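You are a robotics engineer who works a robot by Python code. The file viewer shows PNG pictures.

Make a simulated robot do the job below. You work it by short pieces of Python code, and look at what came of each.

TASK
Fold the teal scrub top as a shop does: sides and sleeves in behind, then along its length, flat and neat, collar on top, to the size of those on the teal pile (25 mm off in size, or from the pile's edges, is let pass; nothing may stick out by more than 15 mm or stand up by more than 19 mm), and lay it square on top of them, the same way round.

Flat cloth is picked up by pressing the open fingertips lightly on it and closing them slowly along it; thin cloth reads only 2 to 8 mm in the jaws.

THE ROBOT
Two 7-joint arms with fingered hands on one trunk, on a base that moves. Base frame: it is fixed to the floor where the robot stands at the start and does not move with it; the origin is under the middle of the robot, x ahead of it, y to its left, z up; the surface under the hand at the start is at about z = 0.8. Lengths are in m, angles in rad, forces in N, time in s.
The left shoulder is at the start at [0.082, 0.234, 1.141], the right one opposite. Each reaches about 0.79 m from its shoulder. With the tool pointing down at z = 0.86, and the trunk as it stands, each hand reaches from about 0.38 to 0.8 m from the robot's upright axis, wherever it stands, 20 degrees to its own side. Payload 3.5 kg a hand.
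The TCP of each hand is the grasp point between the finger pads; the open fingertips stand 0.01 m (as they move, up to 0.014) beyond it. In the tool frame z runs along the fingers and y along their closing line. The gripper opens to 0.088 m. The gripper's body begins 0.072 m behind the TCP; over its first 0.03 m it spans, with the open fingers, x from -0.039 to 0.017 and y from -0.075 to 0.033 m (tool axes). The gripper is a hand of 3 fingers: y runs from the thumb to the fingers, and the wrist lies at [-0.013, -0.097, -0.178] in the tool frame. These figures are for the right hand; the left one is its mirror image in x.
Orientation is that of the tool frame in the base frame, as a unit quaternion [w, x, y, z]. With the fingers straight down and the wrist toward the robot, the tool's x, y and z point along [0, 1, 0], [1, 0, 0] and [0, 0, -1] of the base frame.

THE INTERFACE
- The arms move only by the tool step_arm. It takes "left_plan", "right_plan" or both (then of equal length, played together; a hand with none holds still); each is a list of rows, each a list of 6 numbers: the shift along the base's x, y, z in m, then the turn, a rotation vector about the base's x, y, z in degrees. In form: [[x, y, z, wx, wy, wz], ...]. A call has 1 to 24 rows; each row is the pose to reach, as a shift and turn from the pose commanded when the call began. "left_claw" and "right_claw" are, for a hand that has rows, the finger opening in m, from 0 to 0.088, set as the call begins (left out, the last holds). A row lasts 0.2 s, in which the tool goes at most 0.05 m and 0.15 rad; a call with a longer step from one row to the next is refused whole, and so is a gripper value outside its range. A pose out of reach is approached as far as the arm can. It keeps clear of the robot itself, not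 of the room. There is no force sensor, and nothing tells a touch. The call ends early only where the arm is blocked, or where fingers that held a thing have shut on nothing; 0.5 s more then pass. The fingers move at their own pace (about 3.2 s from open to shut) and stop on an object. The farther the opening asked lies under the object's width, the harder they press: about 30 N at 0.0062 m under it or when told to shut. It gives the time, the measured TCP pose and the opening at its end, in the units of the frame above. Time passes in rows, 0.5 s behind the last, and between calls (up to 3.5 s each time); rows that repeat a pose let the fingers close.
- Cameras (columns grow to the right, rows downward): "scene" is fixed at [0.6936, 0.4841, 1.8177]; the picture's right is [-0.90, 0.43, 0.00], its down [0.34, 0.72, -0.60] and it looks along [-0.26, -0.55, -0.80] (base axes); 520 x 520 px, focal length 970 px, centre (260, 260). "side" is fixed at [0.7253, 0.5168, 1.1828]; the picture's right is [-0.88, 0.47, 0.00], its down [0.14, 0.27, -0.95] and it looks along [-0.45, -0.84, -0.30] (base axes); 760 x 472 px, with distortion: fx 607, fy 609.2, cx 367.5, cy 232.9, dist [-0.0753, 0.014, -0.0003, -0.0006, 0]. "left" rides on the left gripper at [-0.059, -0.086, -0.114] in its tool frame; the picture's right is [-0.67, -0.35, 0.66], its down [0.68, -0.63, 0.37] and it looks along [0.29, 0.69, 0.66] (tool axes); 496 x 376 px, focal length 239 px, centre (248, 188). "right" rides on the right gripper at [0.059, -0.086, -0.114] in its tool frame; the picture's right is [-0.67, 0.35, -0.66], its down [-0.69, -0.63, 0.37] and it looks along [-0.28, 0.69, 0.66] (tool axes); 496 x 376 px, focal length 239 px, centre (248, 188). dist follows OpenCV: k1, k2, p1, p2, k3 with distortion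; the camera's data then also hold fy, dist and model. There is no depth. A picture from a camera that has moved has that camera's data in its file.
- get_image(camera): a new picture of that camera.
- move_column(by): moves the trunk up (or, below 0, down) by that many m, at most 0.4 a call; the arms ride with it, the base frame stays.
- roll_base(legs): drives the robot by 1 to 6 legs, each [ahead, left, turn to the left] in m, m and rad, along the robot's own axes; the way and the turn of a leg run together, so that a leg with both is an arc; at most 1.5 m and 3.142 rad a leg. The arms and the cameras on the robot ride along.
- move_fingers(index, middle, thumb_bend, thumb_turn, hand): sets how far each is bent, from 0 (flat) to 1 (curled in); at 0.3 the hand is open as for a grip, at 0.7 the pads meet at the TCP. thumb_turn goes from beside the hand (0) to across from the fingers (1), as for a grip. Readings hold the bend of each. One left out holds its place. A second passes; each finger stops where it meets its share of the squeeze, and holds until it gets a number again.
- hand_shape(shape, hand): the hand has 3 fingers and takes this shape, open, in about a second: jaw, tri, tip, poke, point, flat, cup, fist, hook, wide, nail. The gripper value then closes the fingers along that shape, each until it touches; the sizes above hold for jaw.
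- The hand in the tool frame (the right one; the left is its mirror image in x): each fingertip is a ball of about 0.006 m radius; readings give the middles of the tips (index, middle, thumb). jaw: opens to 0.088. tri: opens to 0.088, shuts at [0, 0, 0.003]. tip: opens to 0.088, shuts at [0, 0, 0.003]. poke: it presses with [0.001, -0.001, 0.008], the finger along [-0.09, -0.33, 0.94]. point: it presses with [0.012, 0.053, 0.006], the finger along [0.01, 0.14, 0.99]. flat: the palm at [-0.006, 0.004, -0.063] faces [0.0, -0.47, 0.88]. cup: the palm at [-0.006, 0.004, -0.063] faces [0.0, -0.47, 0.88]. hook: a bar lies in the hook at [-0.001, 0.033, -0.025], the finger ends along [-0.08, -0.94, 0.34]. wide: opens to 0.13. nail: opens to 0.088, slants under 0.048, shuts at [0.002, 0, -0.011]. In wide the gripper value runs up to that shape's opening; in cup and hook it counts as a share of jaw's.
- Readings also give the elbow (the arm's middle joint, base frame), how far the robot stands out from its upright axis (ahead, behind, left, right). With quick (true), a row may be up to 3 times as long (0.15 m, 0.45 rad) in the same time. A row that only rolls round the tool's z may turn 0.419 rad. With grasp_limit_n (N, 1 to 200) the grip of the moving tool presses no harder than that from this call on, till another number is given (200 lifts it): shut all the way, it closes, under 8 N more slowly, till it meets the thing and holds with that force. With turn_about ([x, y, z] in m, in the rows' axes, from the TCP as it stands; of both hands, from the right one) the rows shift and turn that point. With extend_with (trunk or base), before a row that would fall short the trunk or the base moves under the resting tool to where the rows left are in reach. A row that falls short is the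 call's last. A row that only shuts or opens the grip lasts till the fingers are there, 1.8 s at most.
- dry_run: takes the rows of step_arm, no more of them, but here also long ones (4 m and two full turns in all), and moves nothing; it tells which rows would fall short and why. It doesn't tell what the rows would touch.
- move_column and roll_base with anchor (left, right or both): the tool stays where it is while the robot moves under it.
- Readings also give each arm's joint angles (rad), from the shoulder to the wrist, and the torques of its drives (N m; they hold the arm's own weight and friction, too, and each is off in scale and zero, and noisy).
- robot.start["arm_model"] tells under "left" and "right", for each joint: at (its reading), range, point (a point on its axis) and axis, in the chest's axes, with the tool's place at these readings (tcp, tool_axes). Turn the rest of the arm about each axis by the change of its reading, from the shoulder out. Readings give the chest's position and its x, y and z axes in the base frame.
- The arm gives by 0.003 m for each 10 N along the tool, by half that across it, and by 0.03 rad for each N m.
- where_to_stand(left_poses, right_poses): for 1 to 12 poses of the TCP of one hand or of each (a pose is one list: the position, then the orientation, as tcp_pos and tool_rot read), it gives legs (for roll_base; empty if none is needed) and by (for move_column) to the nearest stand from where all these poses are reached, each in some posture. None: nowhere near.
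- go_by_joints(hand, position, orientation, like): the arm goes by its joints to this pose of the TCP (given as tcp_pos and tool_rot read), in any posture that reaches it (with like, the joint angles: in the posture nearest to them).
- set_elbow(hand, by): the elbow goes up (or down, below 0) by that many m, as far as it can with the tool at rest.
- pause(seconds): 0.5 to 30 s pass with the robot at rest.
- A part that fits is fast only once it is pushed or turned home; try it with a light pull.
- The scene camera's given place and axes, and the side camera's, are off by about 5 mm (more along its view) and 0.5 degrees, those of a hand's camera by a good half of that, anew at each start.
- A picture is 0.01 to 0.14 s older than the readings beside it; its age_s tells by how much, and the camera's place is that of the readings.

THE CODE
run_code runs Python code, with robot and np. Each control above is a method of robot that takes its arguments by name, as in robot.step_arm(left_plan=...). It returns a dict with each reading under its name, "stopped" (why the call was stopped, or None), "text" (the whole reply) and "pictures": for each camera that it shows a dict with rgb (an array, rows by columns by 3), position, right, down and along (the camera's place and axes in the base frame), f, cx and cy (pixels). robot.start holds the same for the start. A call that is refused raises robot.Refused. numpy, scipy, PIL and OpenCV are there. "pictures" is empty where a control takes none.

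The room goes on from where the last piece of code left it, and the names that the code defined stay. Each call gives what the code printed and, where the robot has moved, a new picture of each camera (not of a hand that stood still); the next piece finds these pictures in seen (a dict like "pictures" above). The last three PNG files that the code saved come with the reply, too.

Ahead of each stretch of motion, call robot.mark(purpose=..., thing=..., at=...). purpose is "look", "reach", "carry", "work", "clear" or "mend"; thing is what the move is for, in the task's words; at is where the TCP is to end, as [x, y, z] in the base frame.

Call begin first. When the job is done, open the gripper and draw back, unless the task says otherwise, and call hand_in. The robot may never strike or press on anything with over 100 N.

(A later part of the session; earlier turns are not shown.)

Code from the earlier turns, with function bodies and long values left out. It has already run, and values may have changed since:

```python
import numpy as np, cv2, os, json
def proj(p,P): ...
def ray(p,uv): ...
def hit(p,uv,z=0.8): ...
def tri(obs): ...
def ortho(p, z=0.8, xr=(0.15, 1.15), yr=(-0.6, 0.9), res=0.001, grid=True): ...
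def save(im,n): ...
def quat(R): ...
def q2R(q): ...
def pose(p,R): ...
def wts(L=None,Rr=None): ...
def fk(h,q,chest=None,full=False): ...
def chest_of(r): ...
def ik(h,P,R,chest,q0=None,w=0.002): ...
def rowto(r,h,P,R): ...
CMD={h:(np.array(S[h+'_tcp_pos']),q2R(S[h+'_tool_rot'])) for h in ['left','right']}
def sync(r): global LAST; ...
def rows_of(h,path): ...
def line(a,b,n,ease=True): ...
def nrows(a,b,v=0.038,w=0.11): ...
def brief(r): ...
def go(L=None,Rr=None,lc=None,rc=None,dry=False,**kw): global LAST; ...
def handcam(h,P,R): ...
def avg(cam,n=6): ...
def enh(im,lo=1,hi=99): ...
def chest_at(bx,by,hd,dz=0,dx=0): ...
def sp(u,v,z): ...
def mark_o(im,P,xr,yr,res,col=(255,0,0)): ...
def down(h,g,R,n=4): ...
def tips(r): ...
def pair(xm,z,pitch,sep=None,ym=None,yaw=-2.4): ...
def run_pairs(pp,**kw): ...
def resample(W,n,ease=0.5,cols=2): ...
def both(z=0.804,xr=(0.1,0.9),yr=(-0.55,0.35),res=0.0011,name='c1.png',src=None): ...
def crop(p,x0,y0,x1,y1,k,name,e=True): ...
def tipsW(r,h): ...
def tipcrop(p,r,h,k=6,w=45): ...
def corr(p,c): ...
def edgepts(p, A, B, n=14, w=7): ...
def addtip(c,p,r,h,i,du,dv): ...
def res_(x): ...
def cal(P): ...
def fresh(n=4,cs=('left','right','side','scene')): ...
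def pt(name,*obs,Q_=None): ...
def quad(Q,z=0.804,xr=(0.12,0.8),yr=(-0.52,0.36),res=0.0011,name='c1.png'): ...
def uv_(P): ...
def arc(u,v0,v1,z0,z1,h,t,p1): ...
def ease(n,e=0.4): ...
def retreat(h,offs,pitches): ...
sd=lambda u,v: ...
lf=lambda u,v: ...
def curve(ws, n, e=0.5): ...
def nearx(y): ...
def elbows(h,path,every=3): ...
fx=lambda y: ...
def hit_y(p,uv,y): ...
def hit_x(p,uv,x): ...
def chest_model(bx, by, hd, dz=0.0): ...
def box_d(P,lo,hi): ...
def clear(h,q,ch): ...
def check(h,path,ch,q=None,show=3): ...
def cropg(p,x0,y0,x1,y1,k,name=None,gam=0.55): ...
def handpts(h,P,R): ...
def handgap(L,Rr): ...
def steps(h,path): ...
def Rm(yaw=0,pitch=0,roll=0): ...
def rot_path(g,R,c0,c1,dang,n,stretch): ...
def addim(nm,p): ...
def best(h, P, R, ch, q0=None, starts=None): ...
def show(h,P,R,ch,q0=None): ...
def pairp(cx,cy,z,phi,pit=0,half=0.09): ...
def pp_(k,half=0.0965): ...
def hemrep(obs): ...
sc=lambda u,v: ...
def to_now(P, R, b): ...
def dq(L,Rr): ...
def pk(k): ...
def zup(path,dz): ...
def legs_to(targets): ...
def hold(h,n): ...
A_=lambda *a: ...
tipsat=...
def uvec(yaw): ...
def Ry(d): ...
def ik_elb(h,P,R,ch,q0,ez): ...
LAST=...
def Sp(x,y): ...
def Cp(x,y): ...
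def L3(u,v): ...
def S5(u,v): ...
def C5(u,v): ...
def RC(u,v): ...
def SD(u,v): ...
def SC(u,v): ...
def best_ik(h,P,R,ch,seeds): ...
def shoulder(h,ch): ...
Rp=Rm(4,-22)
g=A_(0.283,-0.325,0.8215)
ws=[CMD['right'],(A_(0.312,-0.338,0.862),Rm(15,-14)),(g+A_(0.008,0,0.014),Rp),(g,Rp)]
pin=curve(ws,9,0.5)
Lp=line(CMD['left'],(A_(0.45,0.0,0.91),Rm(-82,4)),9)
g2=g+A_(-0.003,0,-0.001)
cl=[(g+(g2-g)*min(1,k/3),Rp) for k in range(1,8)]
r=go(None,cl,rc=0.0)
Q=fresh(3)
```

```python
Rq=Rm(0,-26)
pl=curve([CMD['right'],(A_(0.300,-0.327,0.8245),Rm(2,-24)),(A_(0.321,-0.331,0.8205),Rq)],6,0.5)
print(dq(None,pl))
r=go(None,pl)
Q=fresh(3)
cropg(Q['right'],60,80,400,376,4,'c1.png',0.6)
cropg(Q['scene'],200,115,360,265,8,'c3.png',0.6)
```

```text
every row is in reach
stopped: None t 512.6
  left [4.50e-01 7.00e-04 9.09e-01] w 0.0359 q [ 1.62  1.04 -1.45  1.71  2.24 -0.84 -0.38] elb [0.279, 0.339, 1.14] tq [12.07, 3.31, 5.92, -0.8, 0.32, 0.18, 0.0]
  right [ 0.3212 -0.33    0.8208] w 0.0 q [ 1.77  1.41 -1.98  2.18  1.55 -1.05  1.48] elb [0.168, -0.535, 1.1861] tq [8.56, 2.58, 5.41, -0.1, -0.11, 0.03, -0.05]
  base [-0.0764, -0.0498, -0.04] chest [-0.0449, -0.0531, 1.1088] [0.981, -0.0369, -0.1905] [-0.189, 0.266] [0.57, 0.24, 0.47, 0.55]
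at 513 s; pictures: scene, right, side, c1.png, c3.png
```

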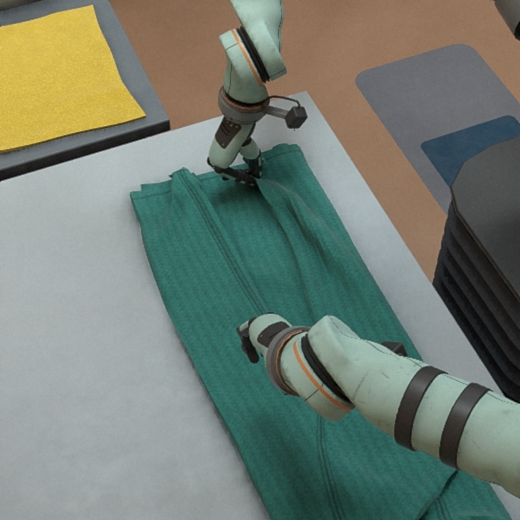

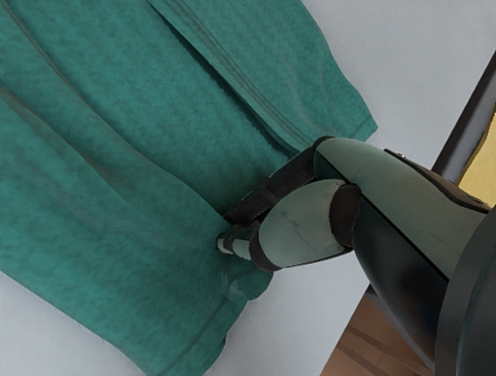

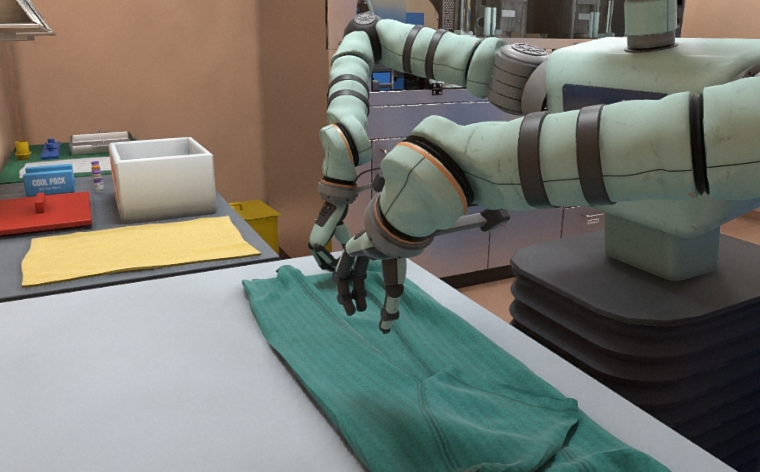

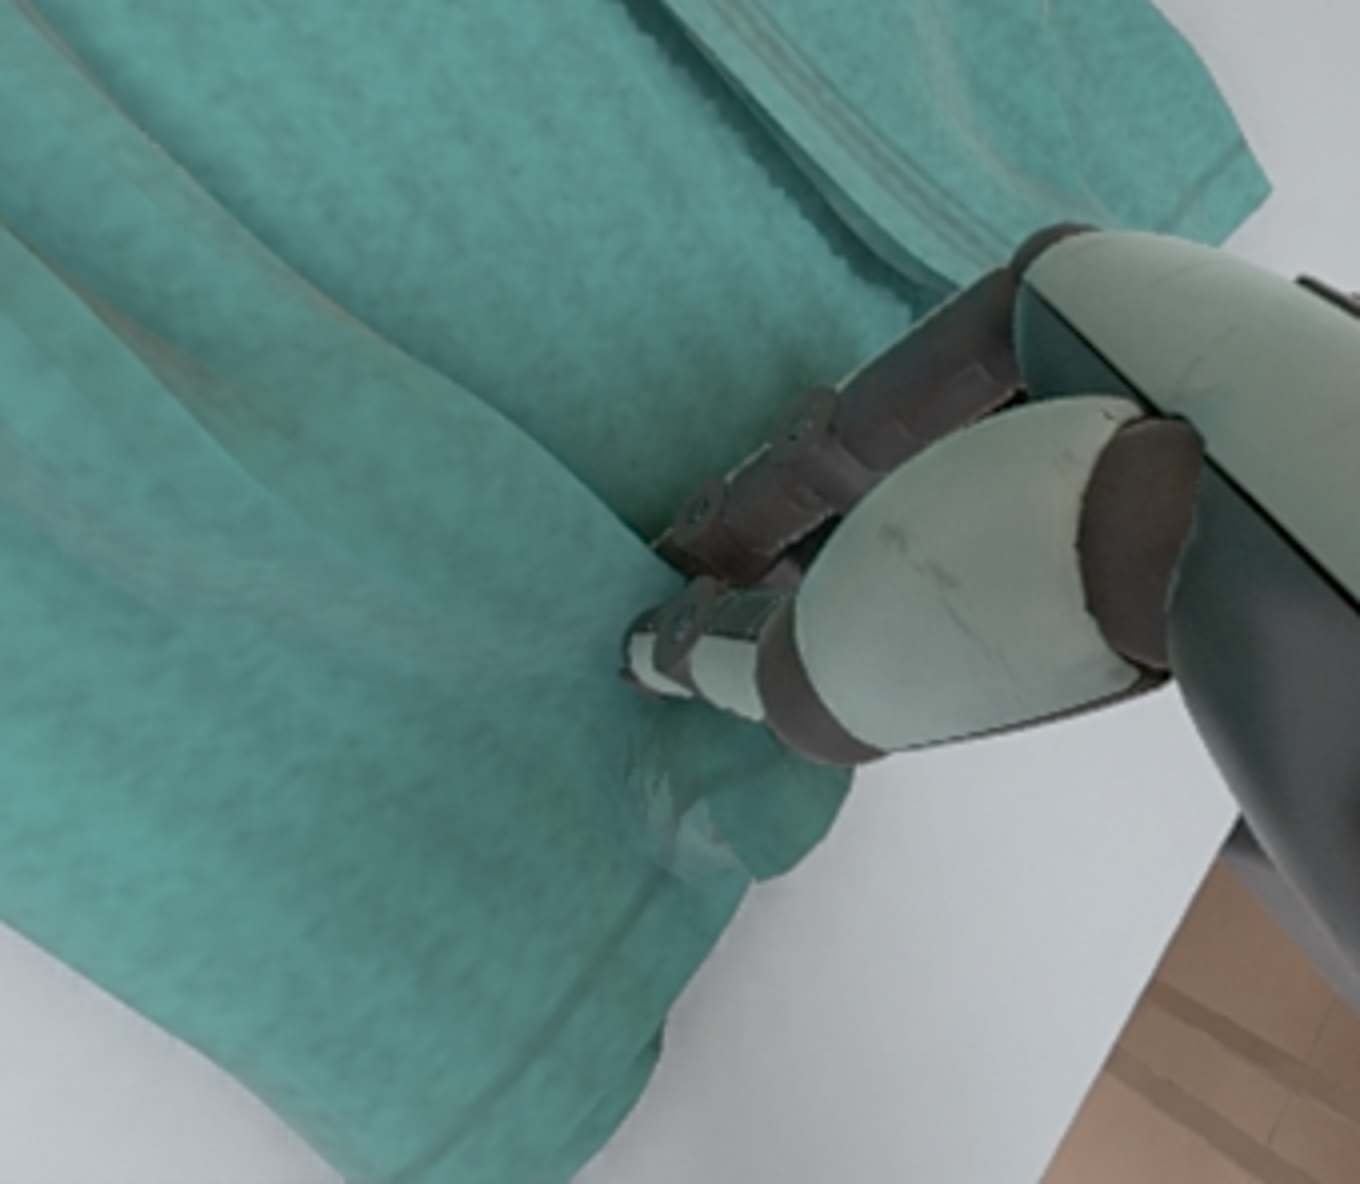

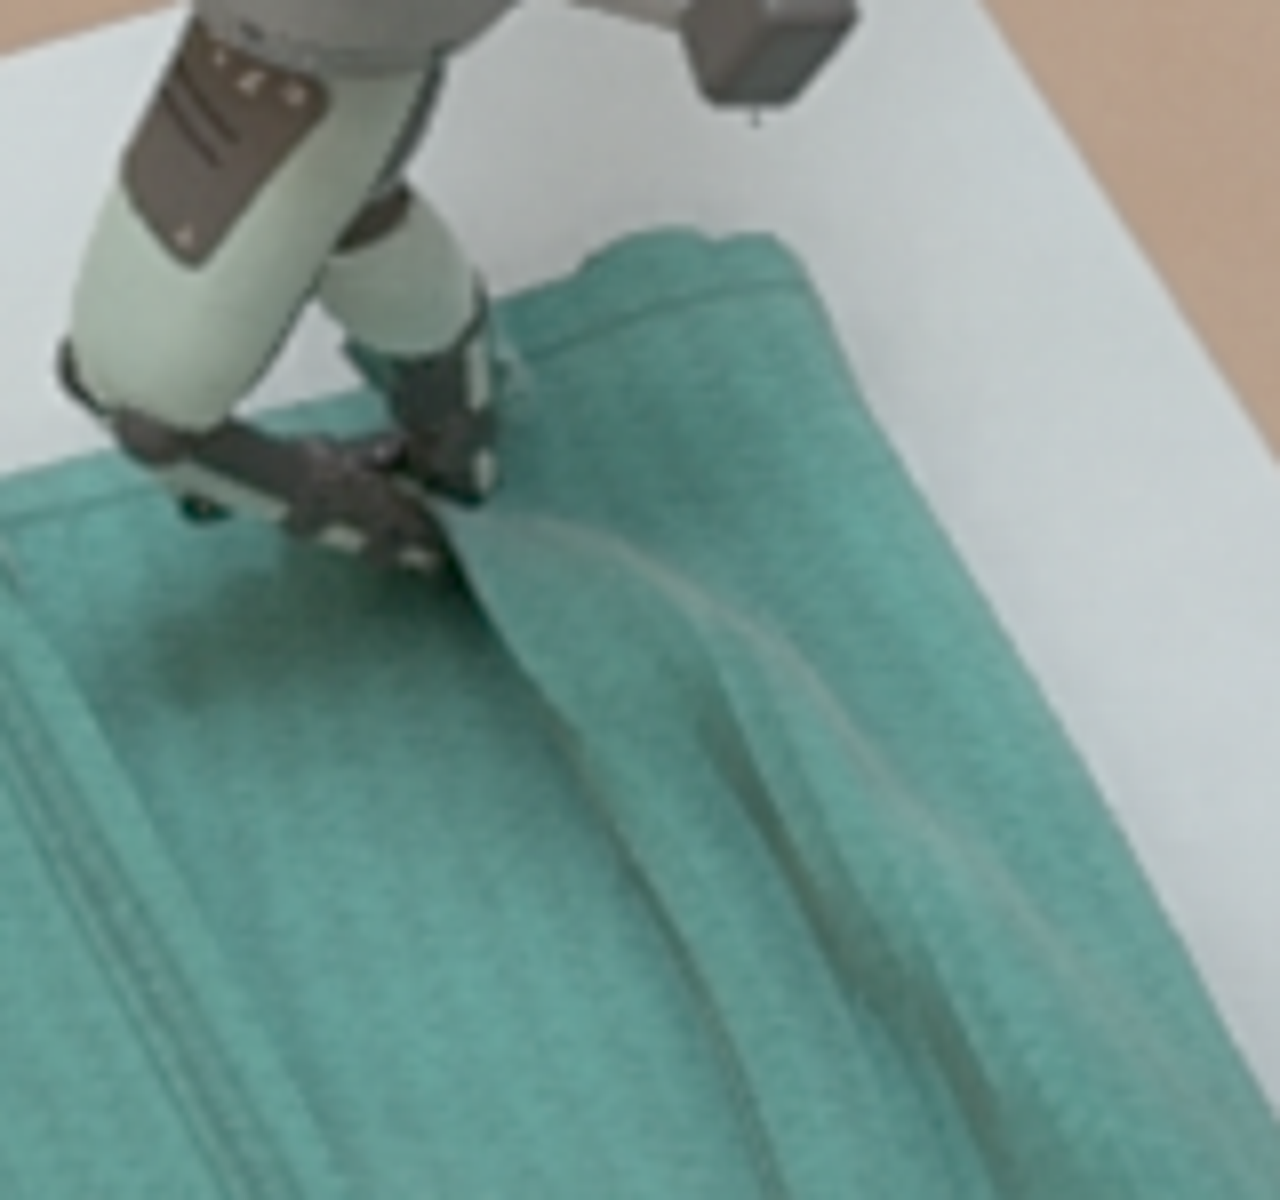

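```python
P_,R_=CMD['right']
b1=[(P_+A_(-0.003,0,-0.0005),Rq),(P_+A_(-0.006,0.001,-0.001),Rq)]
r=go(None,b1)
P_=CMD['right'][0]
robot.mark(purpose='clear',thing='near side flap of the scrub top',at=[0.30,-0.385,0.875])
rel=[(P_+A_(0.003*k,0,0.0006*k),Rq) for k in range(1,5)]
rel+=curve([rel[-1],(P_+A_(0.026,-0.002,0.008),Rm(4,-22)),(P_+A_(0.03,-0.015,0.035),Rm(28,-10)),(A_(0.30,-0.385,0.875),Rm(78,0))],15,0.3)
print(dq(None,rel)); print(steps('right',rel)); check('right',rel,chest_of(LAST),show=6)
r=go(None,rel,rc=0.036)
Q=fresh(4)
cropg(Q['right'],0,0,400,376,3,'c1.png',0.6)
cropg(Q['scene'],115,125,355,285,6,'c3.png',0.6)
```

```text
stopped: None t 513.4
  left [4.500e-01 7.000e-04 9.089e-01] w 0.0359 q [ 1.62  1.04 -1.45  1.71  2.24 -0.84 -0.38] elb [0.279, 0.338, 1.14] tq [12.22, 3.18, 6.03, -0.6, 0.32, 0.2, 0.01]
  right [ 0.3148 -0.3289  0.8197] w 0.0 q [ 1.77  1.42 -1.98  2.21  1.53 -1.05  1.5 ] elb [0.165, -0.536, 1.186] tq [8.32, 3.18, 5.16, 0.08, -0.08, -0.04, -0.04]
  base [-0.0764, -0.0498, -0.04] chest [-0.0448, -0.0531, 1.1088] [0.981, -0.0369, -0.1905] [-0.189, 0.266] [0.57, 0.24, 0.47, 0.55]
every row is in reach
right 19 max step 0.013 0.112
True
   right [ 0.32 -0.33  0.82] err 0.0 0.0 elb [ 0.17 -0.53  1.18] clr [0.58 0.08 1.01 0.15] q [ 1.8  1.4 -2.   2.2  1.5 -1.   1.5]
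   right [ 0.34 -0.34  0.84] err 0.0 0.0 elb [ 0.15 -0.54  1.19] clr [0.58 0.1  1.01 0.15] q [ 1.8  1.5 -1.9  2.2  1.5 -0.9  1.2]
   right [ 0.34 -0.36  0.87] err 0.0 0.0 elb [ 0.09 -0.57  1.19] clr [0.58 0.12 1.01 0.16] q [ 1.7  1.7 -1.9  2.2  1.8 -0.6  0. ]
   right [ 0.3  -0.38  0.88] err 0.0 0.0 elb [ 0.06 -0.58  1.19] clr [0.58 0.12 1.01 0.17] q [ 1.6  1.8 -1.8  2.1  2.6 -0.9 -1.1]
right worst clear (cab,tab,wall,body) [0.58 0.08 1.01 0.15] maxerr 0.0
stopped: None t 517.9
  left [4.501e-01 4.000e-04 9.089e-01] w 0.0359 q [ 1.61  1.03 -1.45  1.7   2.24 -0.84 -0.38] elb [0.279, 0.338, 1.14] tq [12.4, 3.1, 6.0, -0.71, 0.3, 0.17, 0.02]
  right [ 0.2999 -0.3843  0.8747] w 0.0365 q [ 1.56  1.81 -1.77  2.07  2.59 -0.87 -1.09] elb [0.055, -0.579, 1.191] tq [6.15, 4.53, 5.66, -0.11, 0.19, 0.13, -0.02]
  base [-0.0764, -0.0498, -0.04] chest [-0.0457, -0.0535, 1.1103] [0.9814, -0.0368, -0.1884] [-0.189, 0.266] [0.57, 0.24, 0.47, 0.6]
at 518 s; pictures: scene, right, side, c1.png, c3.png
```

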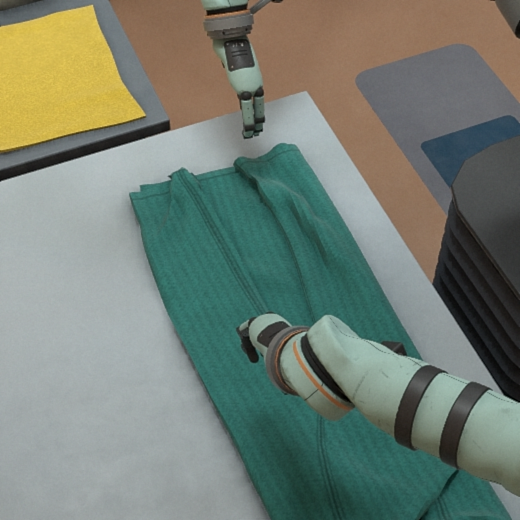

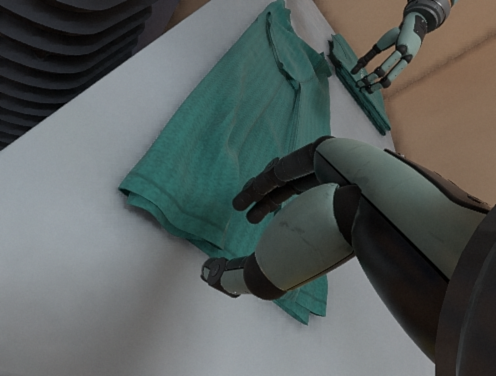

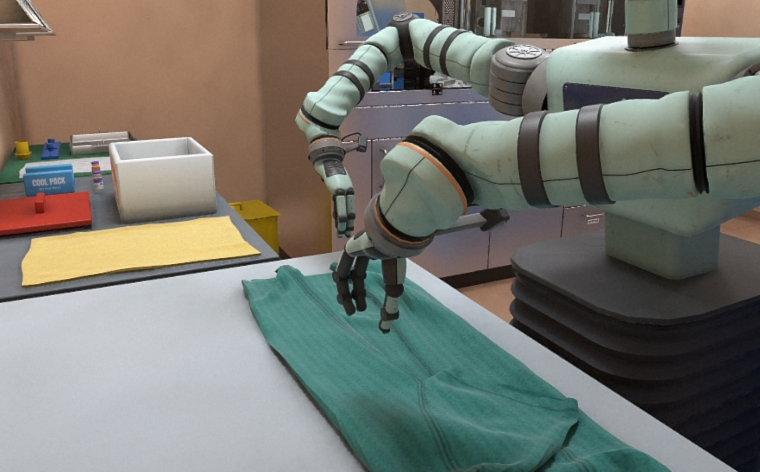

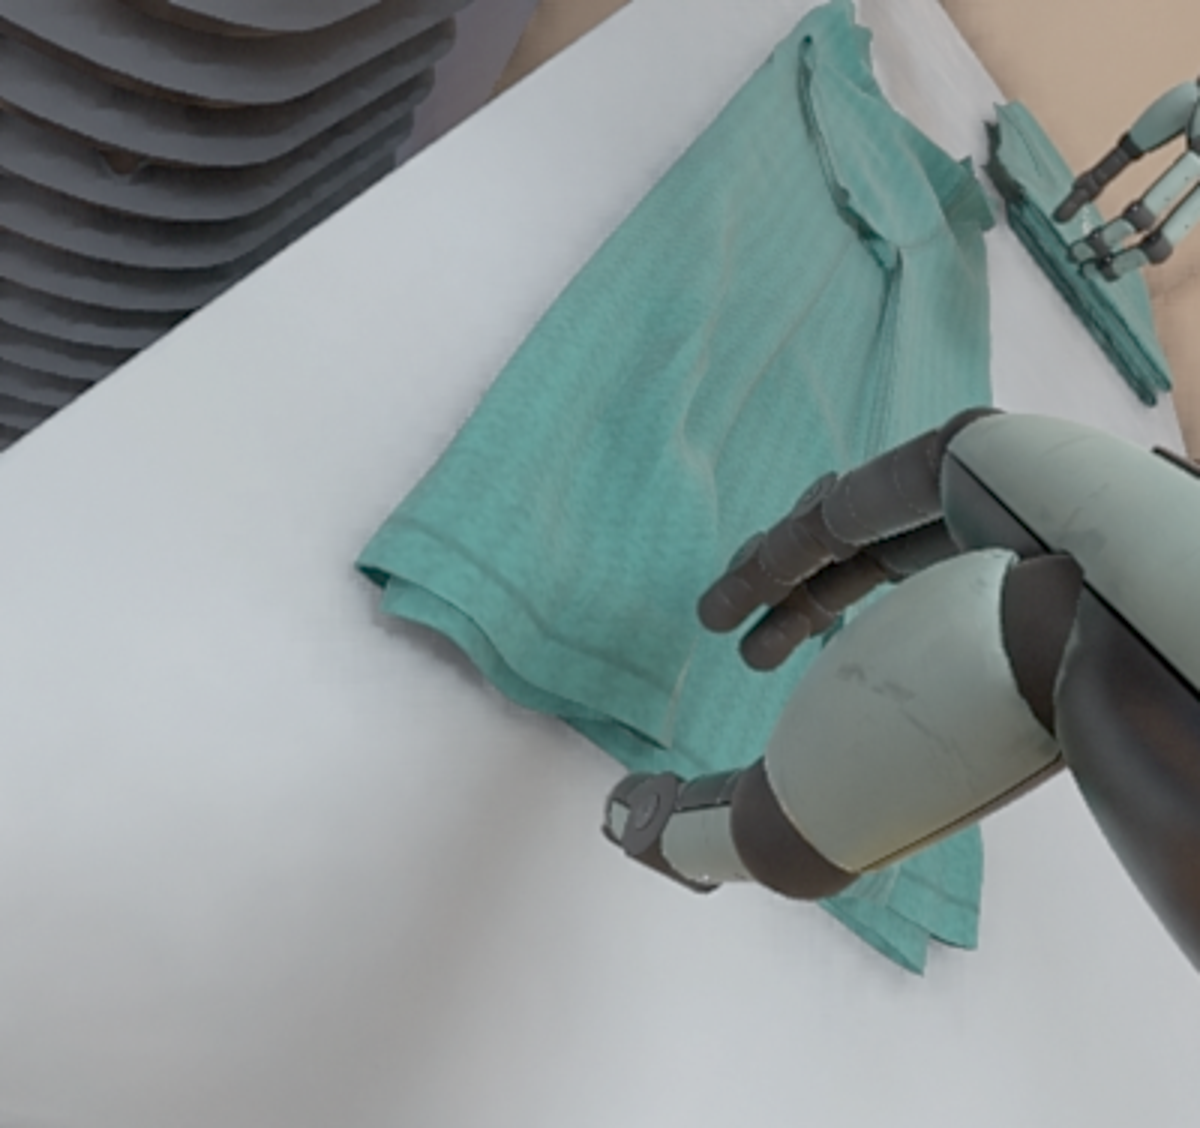

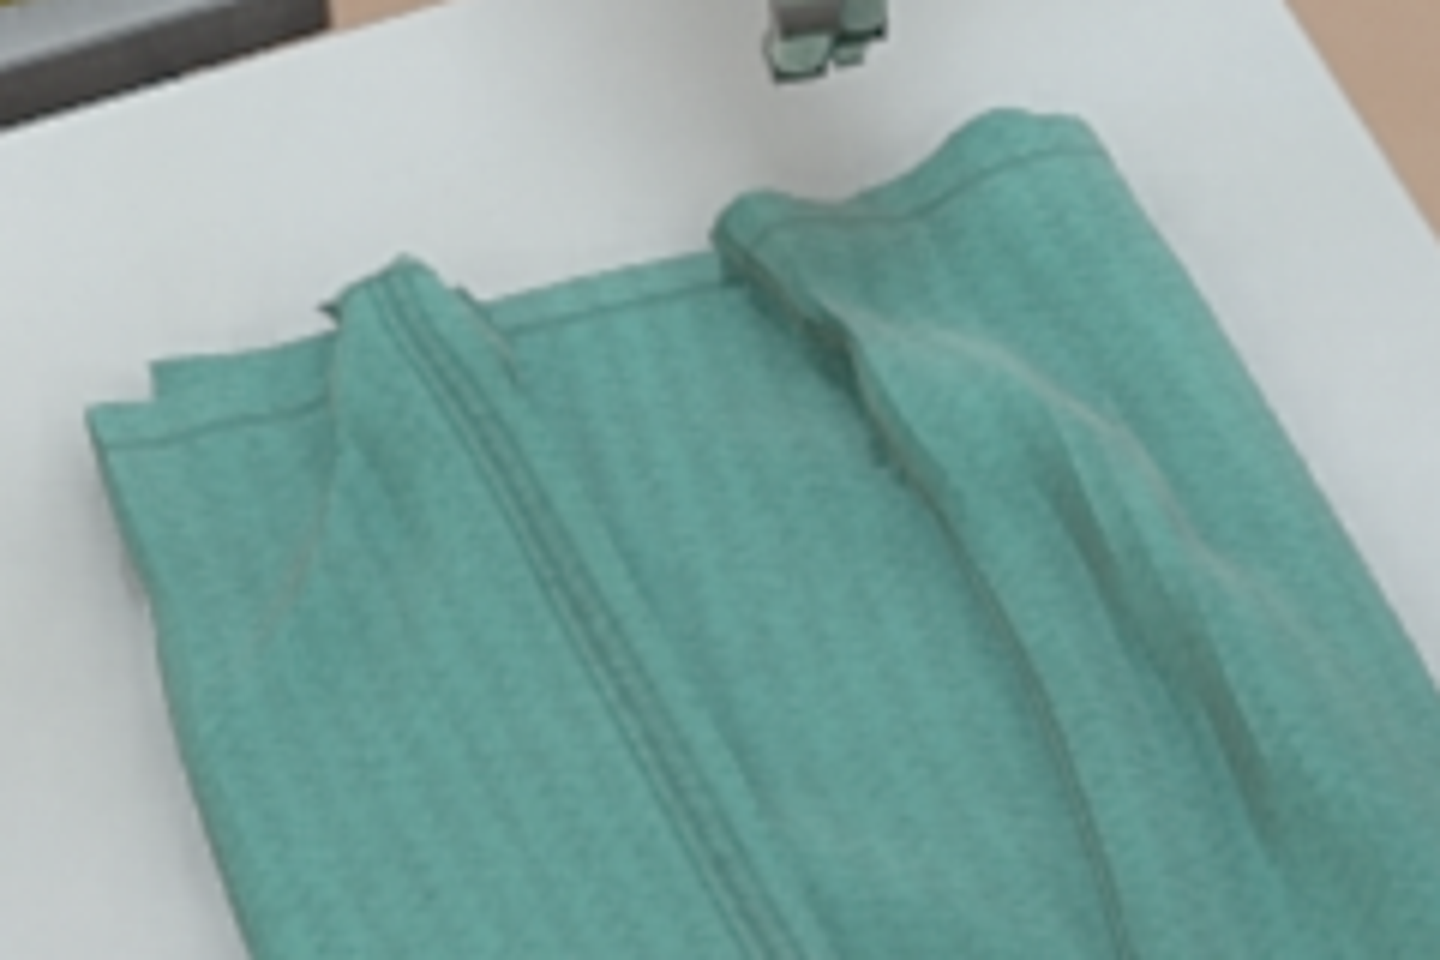

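```python
cropg(Q['right'],100,150,340,340,6,'c2.png',0.55)
quad(Q,0.806,(0.18,0.53),(-0.44,-0.1),0.0005,'c1.png')
def R3(u,v): return ('right',(u/3,v/3))
pt('near crease corner',R3(357,565),SC(1085,120))
pt('under ply corner',R3(385,608),SC(1040,115))
pt('flap corner',R3(668,745),SC(712,240))
pt('far crease',R3(976,948),SC(88,408))
pt('far under',R3(923,973),SC(152,363))
print(hit(Q['right'],(560/3,717/3),0.802),hit(Q['right'],(650/3,772/3),0.802),hit(Q['right'],(820/3,903/3),0.802))
```

```text
near crease corner [ 0.2338 -0.3647  0.8121] [0.0003 0.0003]
under ply corner [ 0.2435 -0.3707  0.8123] [0.0011 0.0011]
flap corner [ 0.3297 -0.367   0.8129] [0.0009 0.0009]
far crease [ 0.479  -0.3797  0.8148] [0.0018 0.0018]
far under [ 0.4592 -0.3932  0.8066] [0.0017 0.0017]
[ 0.30019108 -0.37037777  0.802     ] [ 0.33344266 -0.37255726  0.802     ] [ 0.41092866 -0.38587699  0.802     ]
at 518 s; pictures: c2.png, c1.png
```

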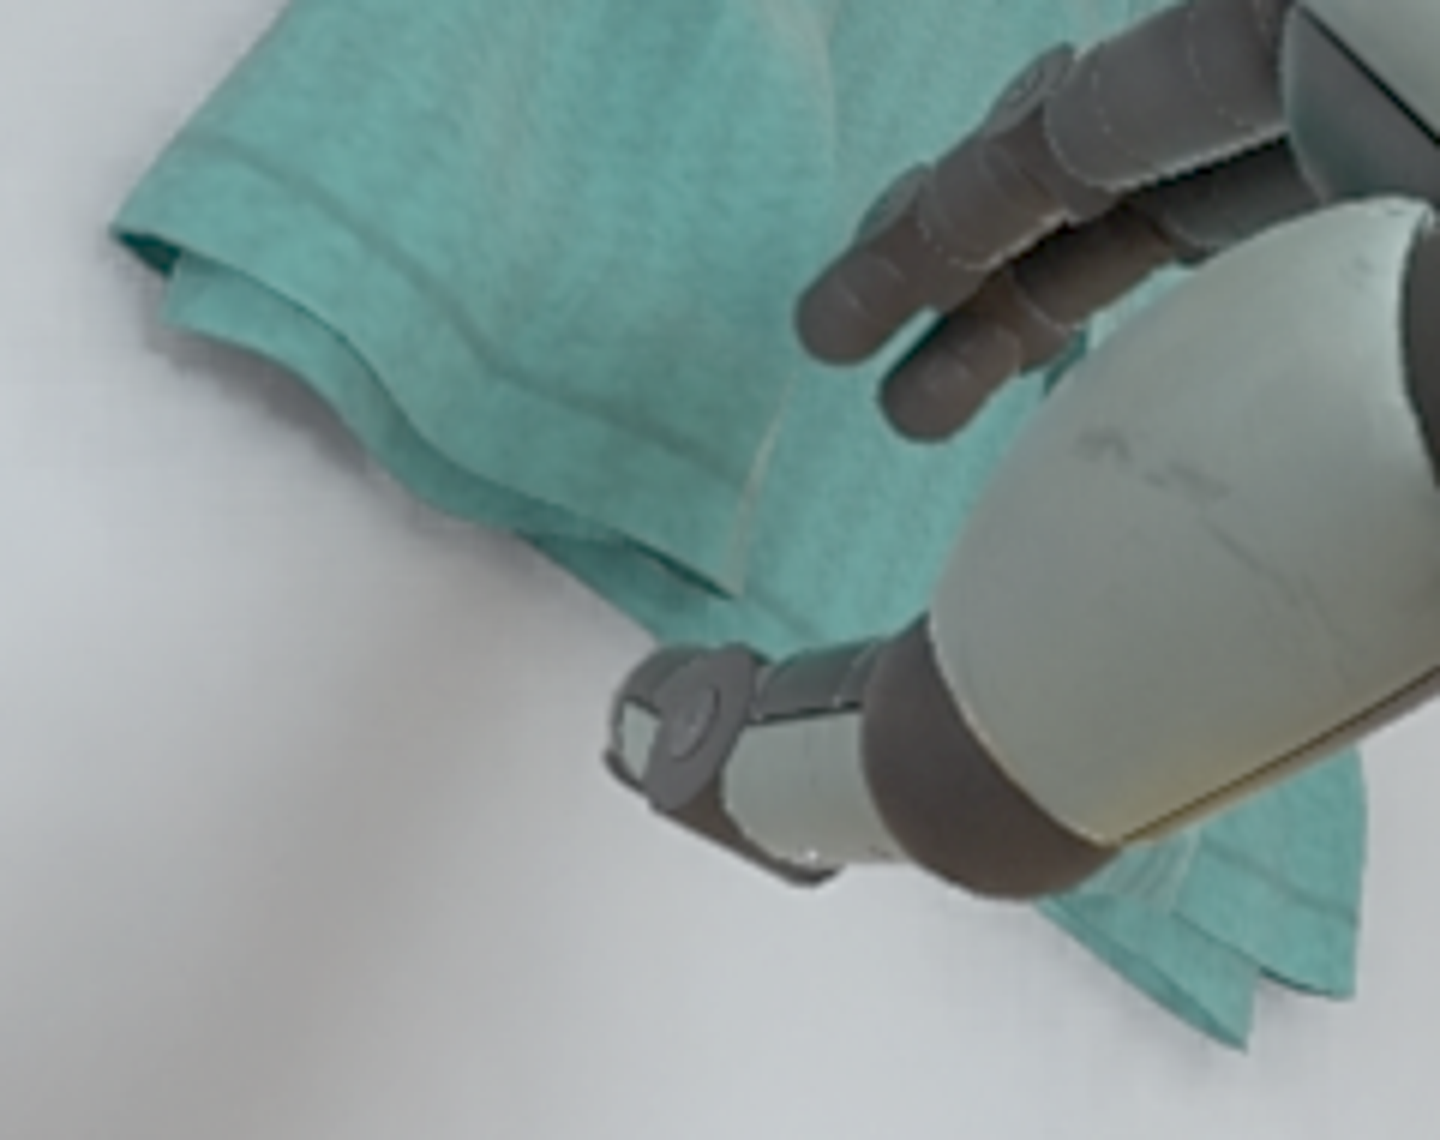

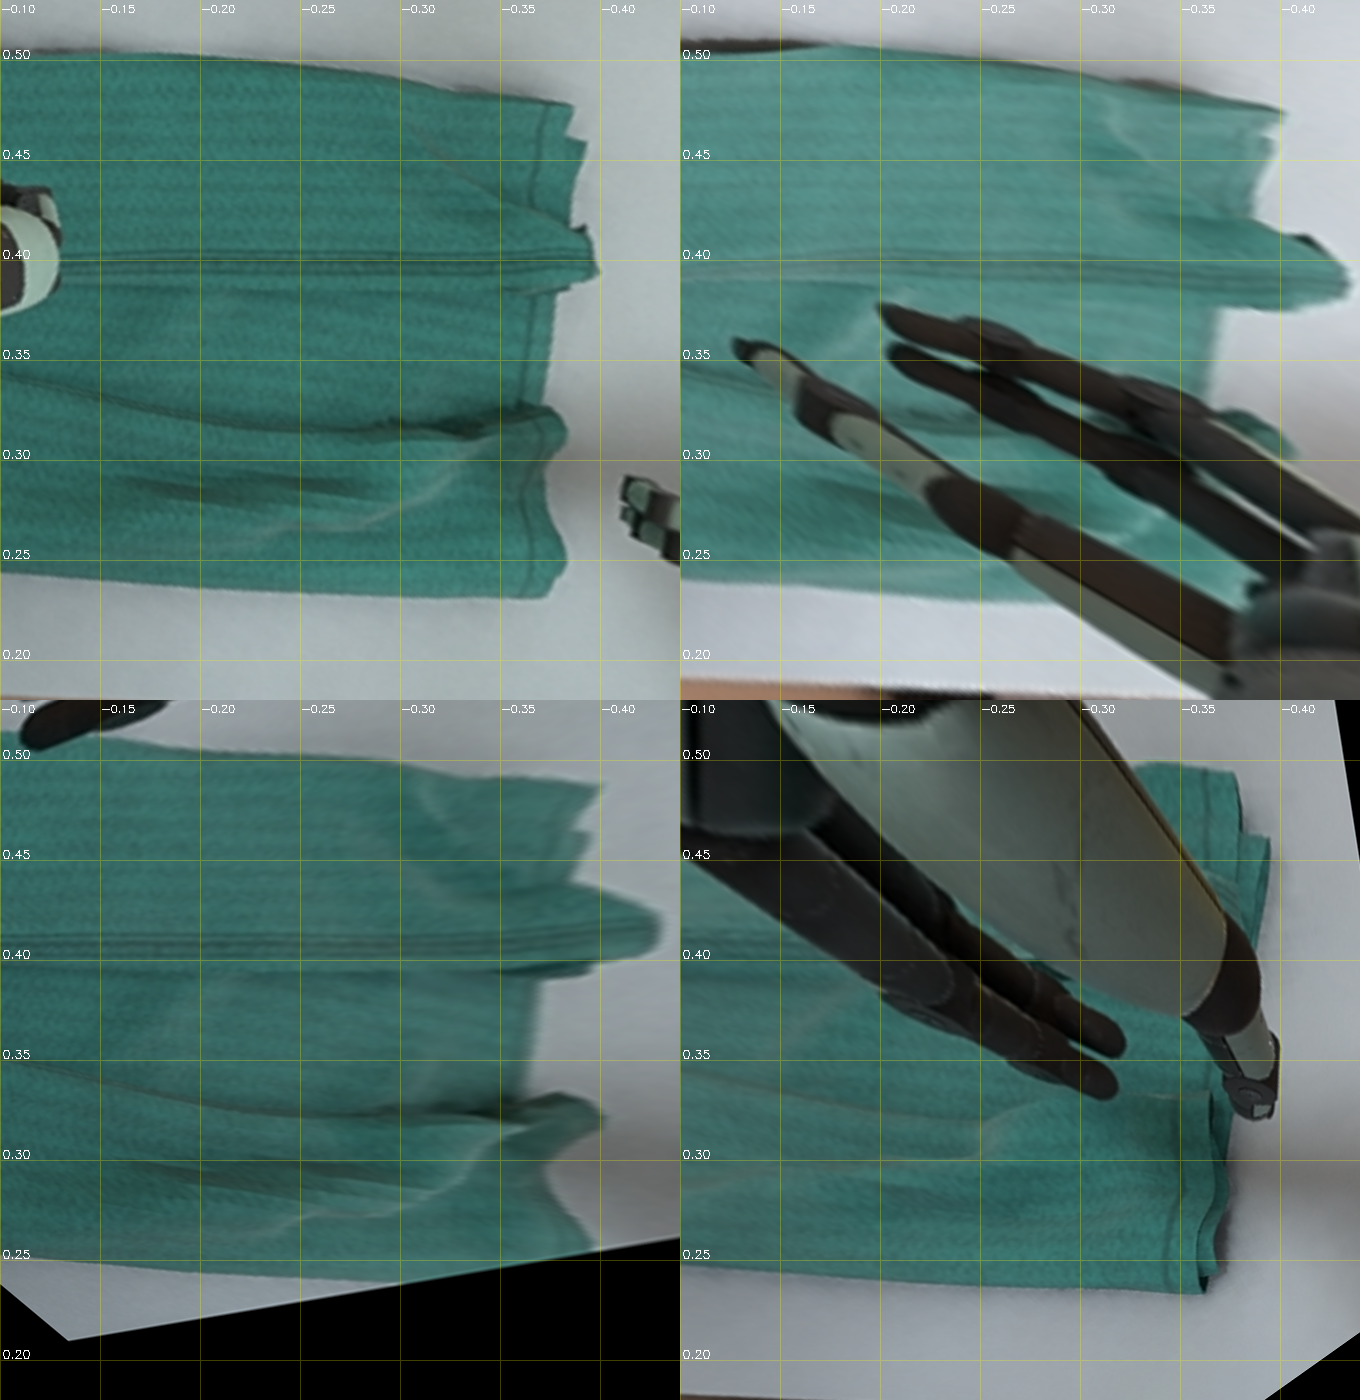

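```python
gLh=A_(0.441,-0.364,0.8115); gRh=A_(0.276,-0.344,0.8115)
RLh=Rm(-92,-4); RRh=Rm(86,4)
for b in [(-0.085,-0.13,-4),(-0.085,-0.16,-4),(-0.09,-0.15,-8)]:
    print('base',b)
    ch=chest_model(b[0],b[1],np.radians(b[2]),-0.02)
    check('left',line(CMD['left'],(gLh,RLh),6),ch,show=6)
    check('right',line(CMD['right'],(gRh,RRh),3),ch,show=3)
print(handgap([(gLh,RLh)],[(gRh,RRh)]))
print('end')
eLh=A_(0.485,0.205,0.838); eRh=A_(0.319,0.219,0.838)
for b in [(-0.07,0.02,0),(-0.06,0.04,4),(-0.06,0.04,10)]:
    print('base',b)
    ch=chest_model(b[0],b[1],np.radians(b[2]),-0.02)
    check('left',line((A_(0.47,0,1.04),Rm(-92,5)),(eLh,Rm(-94,18)),6),ch,show=6)
    check('right',line((A_(0.30,0.0,1.04),Rm(86,5)),(eRh,Rm(86,-5)),6),ch,show=6)
print(handgap([(eLh,Rm(-94,18))],[(eRh,Rm(86,-5))]))
```

```text
base (-0.085, -0.13, -4)
   left [ 0.45 -0.04  0.9 ] err 0.0 0.0 elb [0.26 0.28 1.13] clr [0.18 0.14 0.44 0.13] q [ 1.5  1.1 -1.4  1.7  2.3 -0.9 -0.5]
   left [ 0.44 -0.36  0.81] err 0.001 0.1 elb [ 0.25 -0.09  1.06] clr [0.21 0.06 0.62 0.01] q [ 1.7 -0.2 -1.4  0.2  2.3 -1.1 -0.6]
left worst clear (cab,tab,wall,body) [0.18 0.06 0.44 0.01] maxerr 0.0009
   right [ 0.29 -0.37  0.86] err 0.0 0.0 elb [ 0.1  -0.64  1.18] clr [0.66 0.1  1.09 0.16] q [ 1.6  1.5 -1.8  2.1  2.3 -0.6 -0.9]
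   right [ 0.28 -0.34  0.81] err 0.0 0.0 elb [ 0.13 -0.64  1.15] clr [0.66 0.06 1.09 0.15] q [ 1.5  1.4 -1.8  2.1  2.3 -0.5 -1. ]
right worst clear (cab,tab,wall,body) [0.66 0.06 1.09 0.15] maxerr 0.0
base (-0.085, -0.16, -4)
   left [ 0.45 -0.04  0.9 ] err 0.0 0.0 elb [0.25 0.26 1.13] clr [0.19 0.14 0.46 0.14] q [ 1.5  1.2 -1.4  1.7  2.4 -0.9 -0.6]
   left [ 0.44 -0.36  0.81] err 0.0 0.0 elb [ 0.29 -0.06  1.06] clr [0.24 0.06 0.65 0.03] q [ 1.7  0.1 -1.5  0.7  2.3 -1.  -0.5]
left worst clear (cab,tab,wall,body) [0.19 0.06 0.46 0.03] maxerr 0.0001
   right [ 0.29 -0.37  0.86] err 0.0 0.0 elb [ 0.13 -0.66  1.18] clr [0.69 0.1  1.12 0.15] q [ 1.7  1.5 -1.9  2.2  2.2 -0.6 -0.7]
   right [ 0.28 -0.34  0.81] err 0.0 0.0 elb [ 0.15 -0.65  1.14] clr [0.69 0.06 1.12 0.15] q [ 1.5  1.4 -1.8  2.2  2.2 -0.5 -0.8]
right worst clear (cab,tab,wall,body) [0.69 0.06 1.12 0.15] maxerr 0.0001
base (-0.09, -0.15, -8)
   left [ 0.45 -0.04  0.9 ] err 0.0 0.0 elb [0.26 0.27 1.14] clr [0.2  0.14 0.45 0.14] q [ 1.5  1.3 -1.4  1.7  2.3 -0.9 -0.6]
   left [ 0.44 -0.36  0.81] err 0.0 0.0 elb [ 0.3  -0.05  1.07] clr [0.24 0.06 0.65 0.04] q [ 1.6  0.1 -1.5  0.8  2.2 -1.  -0.4]
left worst clear (cab,tab,wall,body) [0.2  0.06 0.45 0.04] maxerr 0.0
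   right [ 0.29 -0.37  0.86] err 0.0 0.0 elb [ 0.11 -0.65  1.17] clr [0.69 0.1  1.11 0.15] q [ 1.7  1.4 -1.8  2.1  2.3 -0.6 -0.8]
   right [ 0.28 -0.34  0.81] err 0.0 0.0 elb [ 0.13 -0.64  1.14] clr [0.69 0.06 1.11 0.14] q [ 1.6  1.3 -1.8  2.1  2.3 -0.5 -0.9]
right worst clear (cab,tab,wall,body) [0.69 0.06 1.11 0.14] maxerr 0.0
hand gap [0.07]
None
end
base (-0.07, 0.02, 0)
   left [0.47 0.02 1.02] err 0.0 0.0 elb [0.3  0.36 1.17] clr [0.09 0.26 0.36 0.1 ] q [ 1.8  0.8 -1.3  1.4  2.6 -1.2 -0.5]
   left [0.48 0.2  0.84] err 0.0 0.0 elb [0.24 0.44 1.04] clr [0.06 0.06 0.28 0.13] q [ 1.2  1.  -1.1  1.2  2.8 -1.4 -1.2]
left worst clear (cab,tab,wall,body) [0.06 0.06 0.28 0.1 ] maxerr 0.0
   right [0.3  0.03 1.02] err 0.0 0.0 elb [ 0.22 -0.32  1.32] clr [0.46 0.26 0.77 0.1 ] q [ 2.4  1.  -2.   2.2  2.5 -0.4 -0.4]
   right [0.32 0.22 0.84] err 0.0 0.0 elb [ 0.27 -0.07  1.22] clr [0.31 0.09 0.55 0.  ] q [ 2.2  0.1 -2.1  1.5  2.6 -0.3 -0.2]
right worst clear (cab,tab,wall,body) [0.31 0.09 0.55 0.  ] maxerr 0.0001
base (-0.06, 0.04, 4)
   left [0.47 0.02 1.02] err 0.0 0.0 elb [0.3  0.36 1.17] clr [0.07 0.26 0.36 0.09] q [ 1.8  0.7 -1.3  1.3  2.6 -1.2 -0.5]
   left [0.48 0.2  0.84] err 0.0 0.0 elb [0.25 0.45 1.04] clr [0.05 0.06 0.27 0.12] q [ 1.2  0.9 -1.1  1.2  2.7 -1.3 -1.1]
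left worst clear (cab,tab,wall,body) [0.05 0.06 0.27 0.09] maxerr 0.0001
   right [0.3  0.03 1.02] err 0.0 0.0 elb [ 0.23 -0.33  1.32] clr [0.46 0.26 0.77 0.11] q [ 2.5  1.2 -2.1  2.3  2.4 -0.4 -0.2]
   right [0.32 0.22 0.84] err 0.0 0.0 elb [ 0.29 -0.05  1.24] clr [0.31 0.09 0.55 0.01] q [ 2.3  0.2 -2.2  1.6  2.4 -0.1 -0.1]
right worst clear (cab,tab,wall,body) [0.31 0.09 0.55 0.01] maxerr 0.0001
base (-0.06, 0.04, 10)
   left [0.47 0.02 1.02] err 0.0 0.0 elb [0.28 0.34 1.16] clr [0.07 0.26 0.38 0.07] q [ 1.8  0.5 -1.3  1.1  2.6 -1.3 -0.5]
   left [0.48 0.2  0.84] err 0.0 0.0 elb [0.24 0.43 1.03] clr [0.04 0.06 0.29 0.1 ] q [ 1.3  0.7 -1.1  1.   2.7 -1.4 -1.1]
left worst clear (cab,tab,wall,body) [0.04 0.06 0.29 0.07] maxerr 0.0001
   right [0.3  0.03 1.02] err 0.0 0.0 elb [ 0.27 -0.36  1.26] clr [0.46 0.26 0.77 0.13] q [ 2.2  1.4 -1.7  2.4  2.1 -0.7  0.2]
   right [0.32 0.22 0.84] err 0.0 0.0 elb [ 0.36 -0.11  1.16] clr [0.31 0.09 0.55 0.06] q [ 1.9  0.5 -1.8  1.8  1.5 -0.6  0.7]
right worst clear (cab,tab,wall,body) [0.31 0.09 0.55 0.06] maxerr 0.0001
hand gap [0.077]
None
at 518 s; pictures: none, as the robot has not moved
```

```python
def leg_to(bx,by,deg):
    x,y,h=LAST['robot x, y, heading']
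    dh=np.radians(deg)-h
    d=np.array([bx-x,by-y])
    # arc: displacement = R(h) * S(dh) * [a,l]
    if abs(dh)<1e-6: Sm=np.eye(2)
    else: Sm=np.array([[np.sin(dh),-(1-np.cos(dh))],[1-np.cos(dh),np.sin(dh)]])/dh
    Rh=np.array([[np.cos(h),-np.sin(h)],[np.sin(h),np.cos(h)]])
    a=np.linalg.solve(Rh@Sm,d)
    return [float(a[0]),float(a[1]),float(dh)]
lg=leg_to(-0.092,-0.18,-5); print(lg)
robot.mark(purpose='reach',thing='hem of the scrub top',at=[0.441,-0.364,0.8115])
r=robot.roll_base(legs=[lg],anchor='right'); sync(r); brief(r)
print(CMD['left'][0],CMD['right'][0])
```

```text
[-0.007289648988720162, -0.13094068411059864, -0.04726646259971647]
stopped: None t 521.1
  left [ 0.4367 -0.158   0.9088] w 0.0359 q [ 1.62  1.04 -1.45  1.71  2.24 -0.84 -0.38] elb [0.282, 0.188, 1.14] tq [12.62, 3.79, 5.94, -0.28, 0.25, 0.21, 0.04]
  right [ 0.2997 -0.3873  0.8746] w 0.0365 q [ 1.78  1.42 -1.87  2.18  2.18 -0.59 -0.57] elb [0.126, -0.679, 1.191] tq [8.87, 3.32, 5.92, 0.17, 0.1, 0.2, -0.08]
  base [-0.0904, -0.1878, -0.088] chest [-0.0603, -0.1877, 1.1091] [0.9781, -0.0846, -0.1904] [-0.188, 0.266] [0.57, 0.25, 0.47, 0.55]
[ 0.4367 -0.158   0.9088] [ 0.2997 -0.3873  0.8746]
at 521 s; pictures: scene, right, left, side
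```

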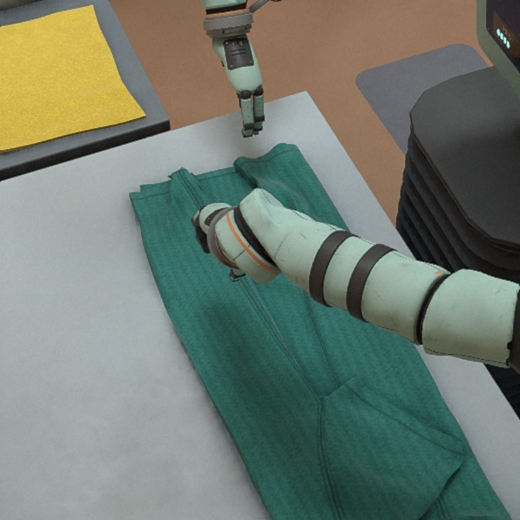

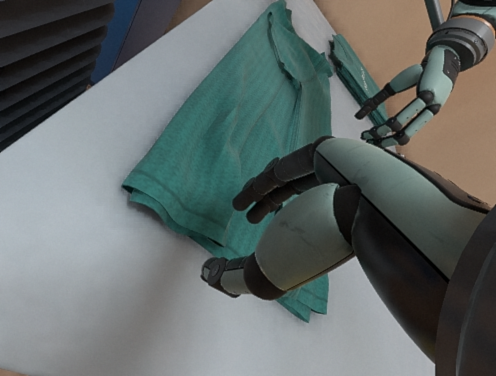

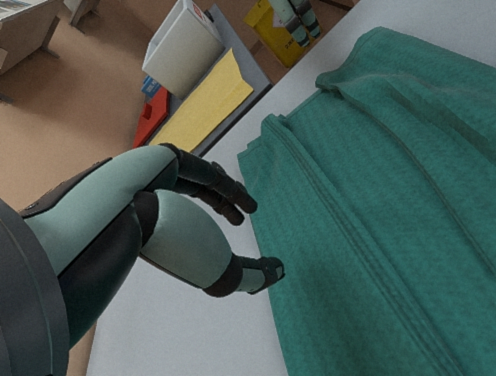

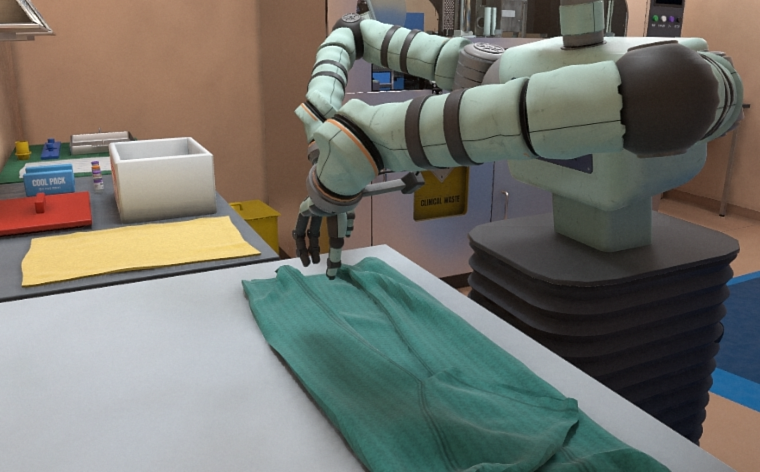

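```python
gLh=A_(0.441,-0.3635,0.8112); gRh=A_(0.277,-0.344,0.8112)
Lp=curve([CMD['left'],(A_(0.44,-0.30,0.885),Rm(-90,-1)),(gLh+A_(0,0.004,0.028),RLh),(gLh,RLh)],13,0.6)
Rp_=curve([CMD['right'],(A_(0.283,-0.355,0.858),Rm(84,3)),(gRh+A_(0,0,0.02),RRh),(gRh,RRh)],13,0.6)
print(dq(Lp,Rp_)); print(steps('left',Lp),steps('right',Rp_)); handgap(Lp,Rp_)
check('left',Lp,chest_of(LAST),show=6); check('right',Rp_,chest_of(LAST),show=6)
r=go(Lp,Rp_,lc=0.042,rc=0.042)
tips(r)
Q=fresh(3)
cropg(Q['right'],100,120,400,376,4,'c1.png',0.6)
cropg(Q['left'],120,120,420,376,4,'c2.png',0.6)
```

```text
every row is in reach
left 13 max step 0.026 0.021
right 13 max step 0.01 0.025
True True
hand gap [0.156 0.146 0.135 0.121 0.106 0.093 0.084 0.08  0.077 0.076 0.076 0.073
 0.069]
   left [ 0.44 -0.17  0.91] err 0.0 0.0 elb [0.29 0.18 1.14] clr [0.24 0.15 0.54 0.12] q [ 1.6  1.  -1.5  1.7  2.2 -0.8 -0.4]
   left [ 0.44 -0.29  0.89] err 0.0 0.0 elb [0.32 0.05 1.13] clr [0.27 0.14 0.67 0.08] q [ 1.7  0.6 -1.5  1.3  2.2 -0.9 -0.3]
   left [ 0.44 -0.36  0.81] err 0.0 0.0 elb [ 0.3  -0.05  1.07] clr [0.27 0.06 0.68 0.05] q [ 1.6  0.2 -1.5  0.9  2.2 -1.  -0.4]
left worst clear (cab,tab,wall,body) [0.24 0.06 0.54 0.05] maxerr 0.0
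   right [ 0.3  -0.38  0.87] err 0.0 0.0 elb [ 0.13 -0.68  1.19] clr [0.72 0.12 1.14 0.15] q [ 1.8  1.4 -1.9  2.2  2.2 -0.6 -0.6]
   right [ 0.28 -0.35  0.85] err 0.0 0.0 elb [ 0.15 -0.67  1.17] clr [0.72 0.1  1.14 0.14] q [ 1.7  1.3 -1.8  2.2  2.1 -0.5 -0.7]
   right [ 0.28 -0.34  0.81] err 0.0 0.0 elb [ 0.17 -0.66  1.14] clr [0.72 0.06 1.14 0.14] q [ 1.6  1.2 -1.9  2.1  2.1 -0.4 -0.7]
right worst clear (cab,tab,wall,body) [0.72 0.06 1.14 0.14] maxerr 0.0
stopped: None t 524.1
  left [ 0.4406 -0.3643  0.8135] w 0.0407 q [ 1.65  0.21 -1.51  0.9   2.22 -0.95 -0.43] elb [0.304, -0.044, 1.073] tq [10.99, 2.01, 2.71, -0.44, 0.07, -0.13, -0.03]
  right [ 0.2766 -0.3435  0.8124] w 0.0418 q [ 1.6   1.25 -1.86  2.15  2.02 -0.42 -0.66] elb [0.165, -0.661, 1.146] tq [8.33, 3.3, 4.99, 0.45, 0.12, 0.0, -0.11]
  base [-0.0904, -0.1877, -0.088] chest [-0.0616, -0.1875, 1.1094] [0.9783, -0.0846, -0.1889] [-0.188, 0.266] [0.61, 0.25, 0.3, 0.53]
left [[-0.0056, 0.0258, 0.0036], [0.0092, 0.026, 0.0019], [0.0008, -0.0262, 0.0015]] [0.52, 0.53, 0.52, 1.0] [-0.22 -0.04  0.05] [-0.0004 -0.0008  0.0023]
right [[0.0053, 0.0271, 0.0037], [-0.0094, 0.0271, 0.0029], [-0.0003, -0.027, 0.0017]] [0.51, 0.51, 0.5, 1.0] [-0.33 -0.07 -0.25] [-0.0004  0.0005  0.0012]
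at 524 s; pictures: scene, right, left, side, c1.png, c2.png
```

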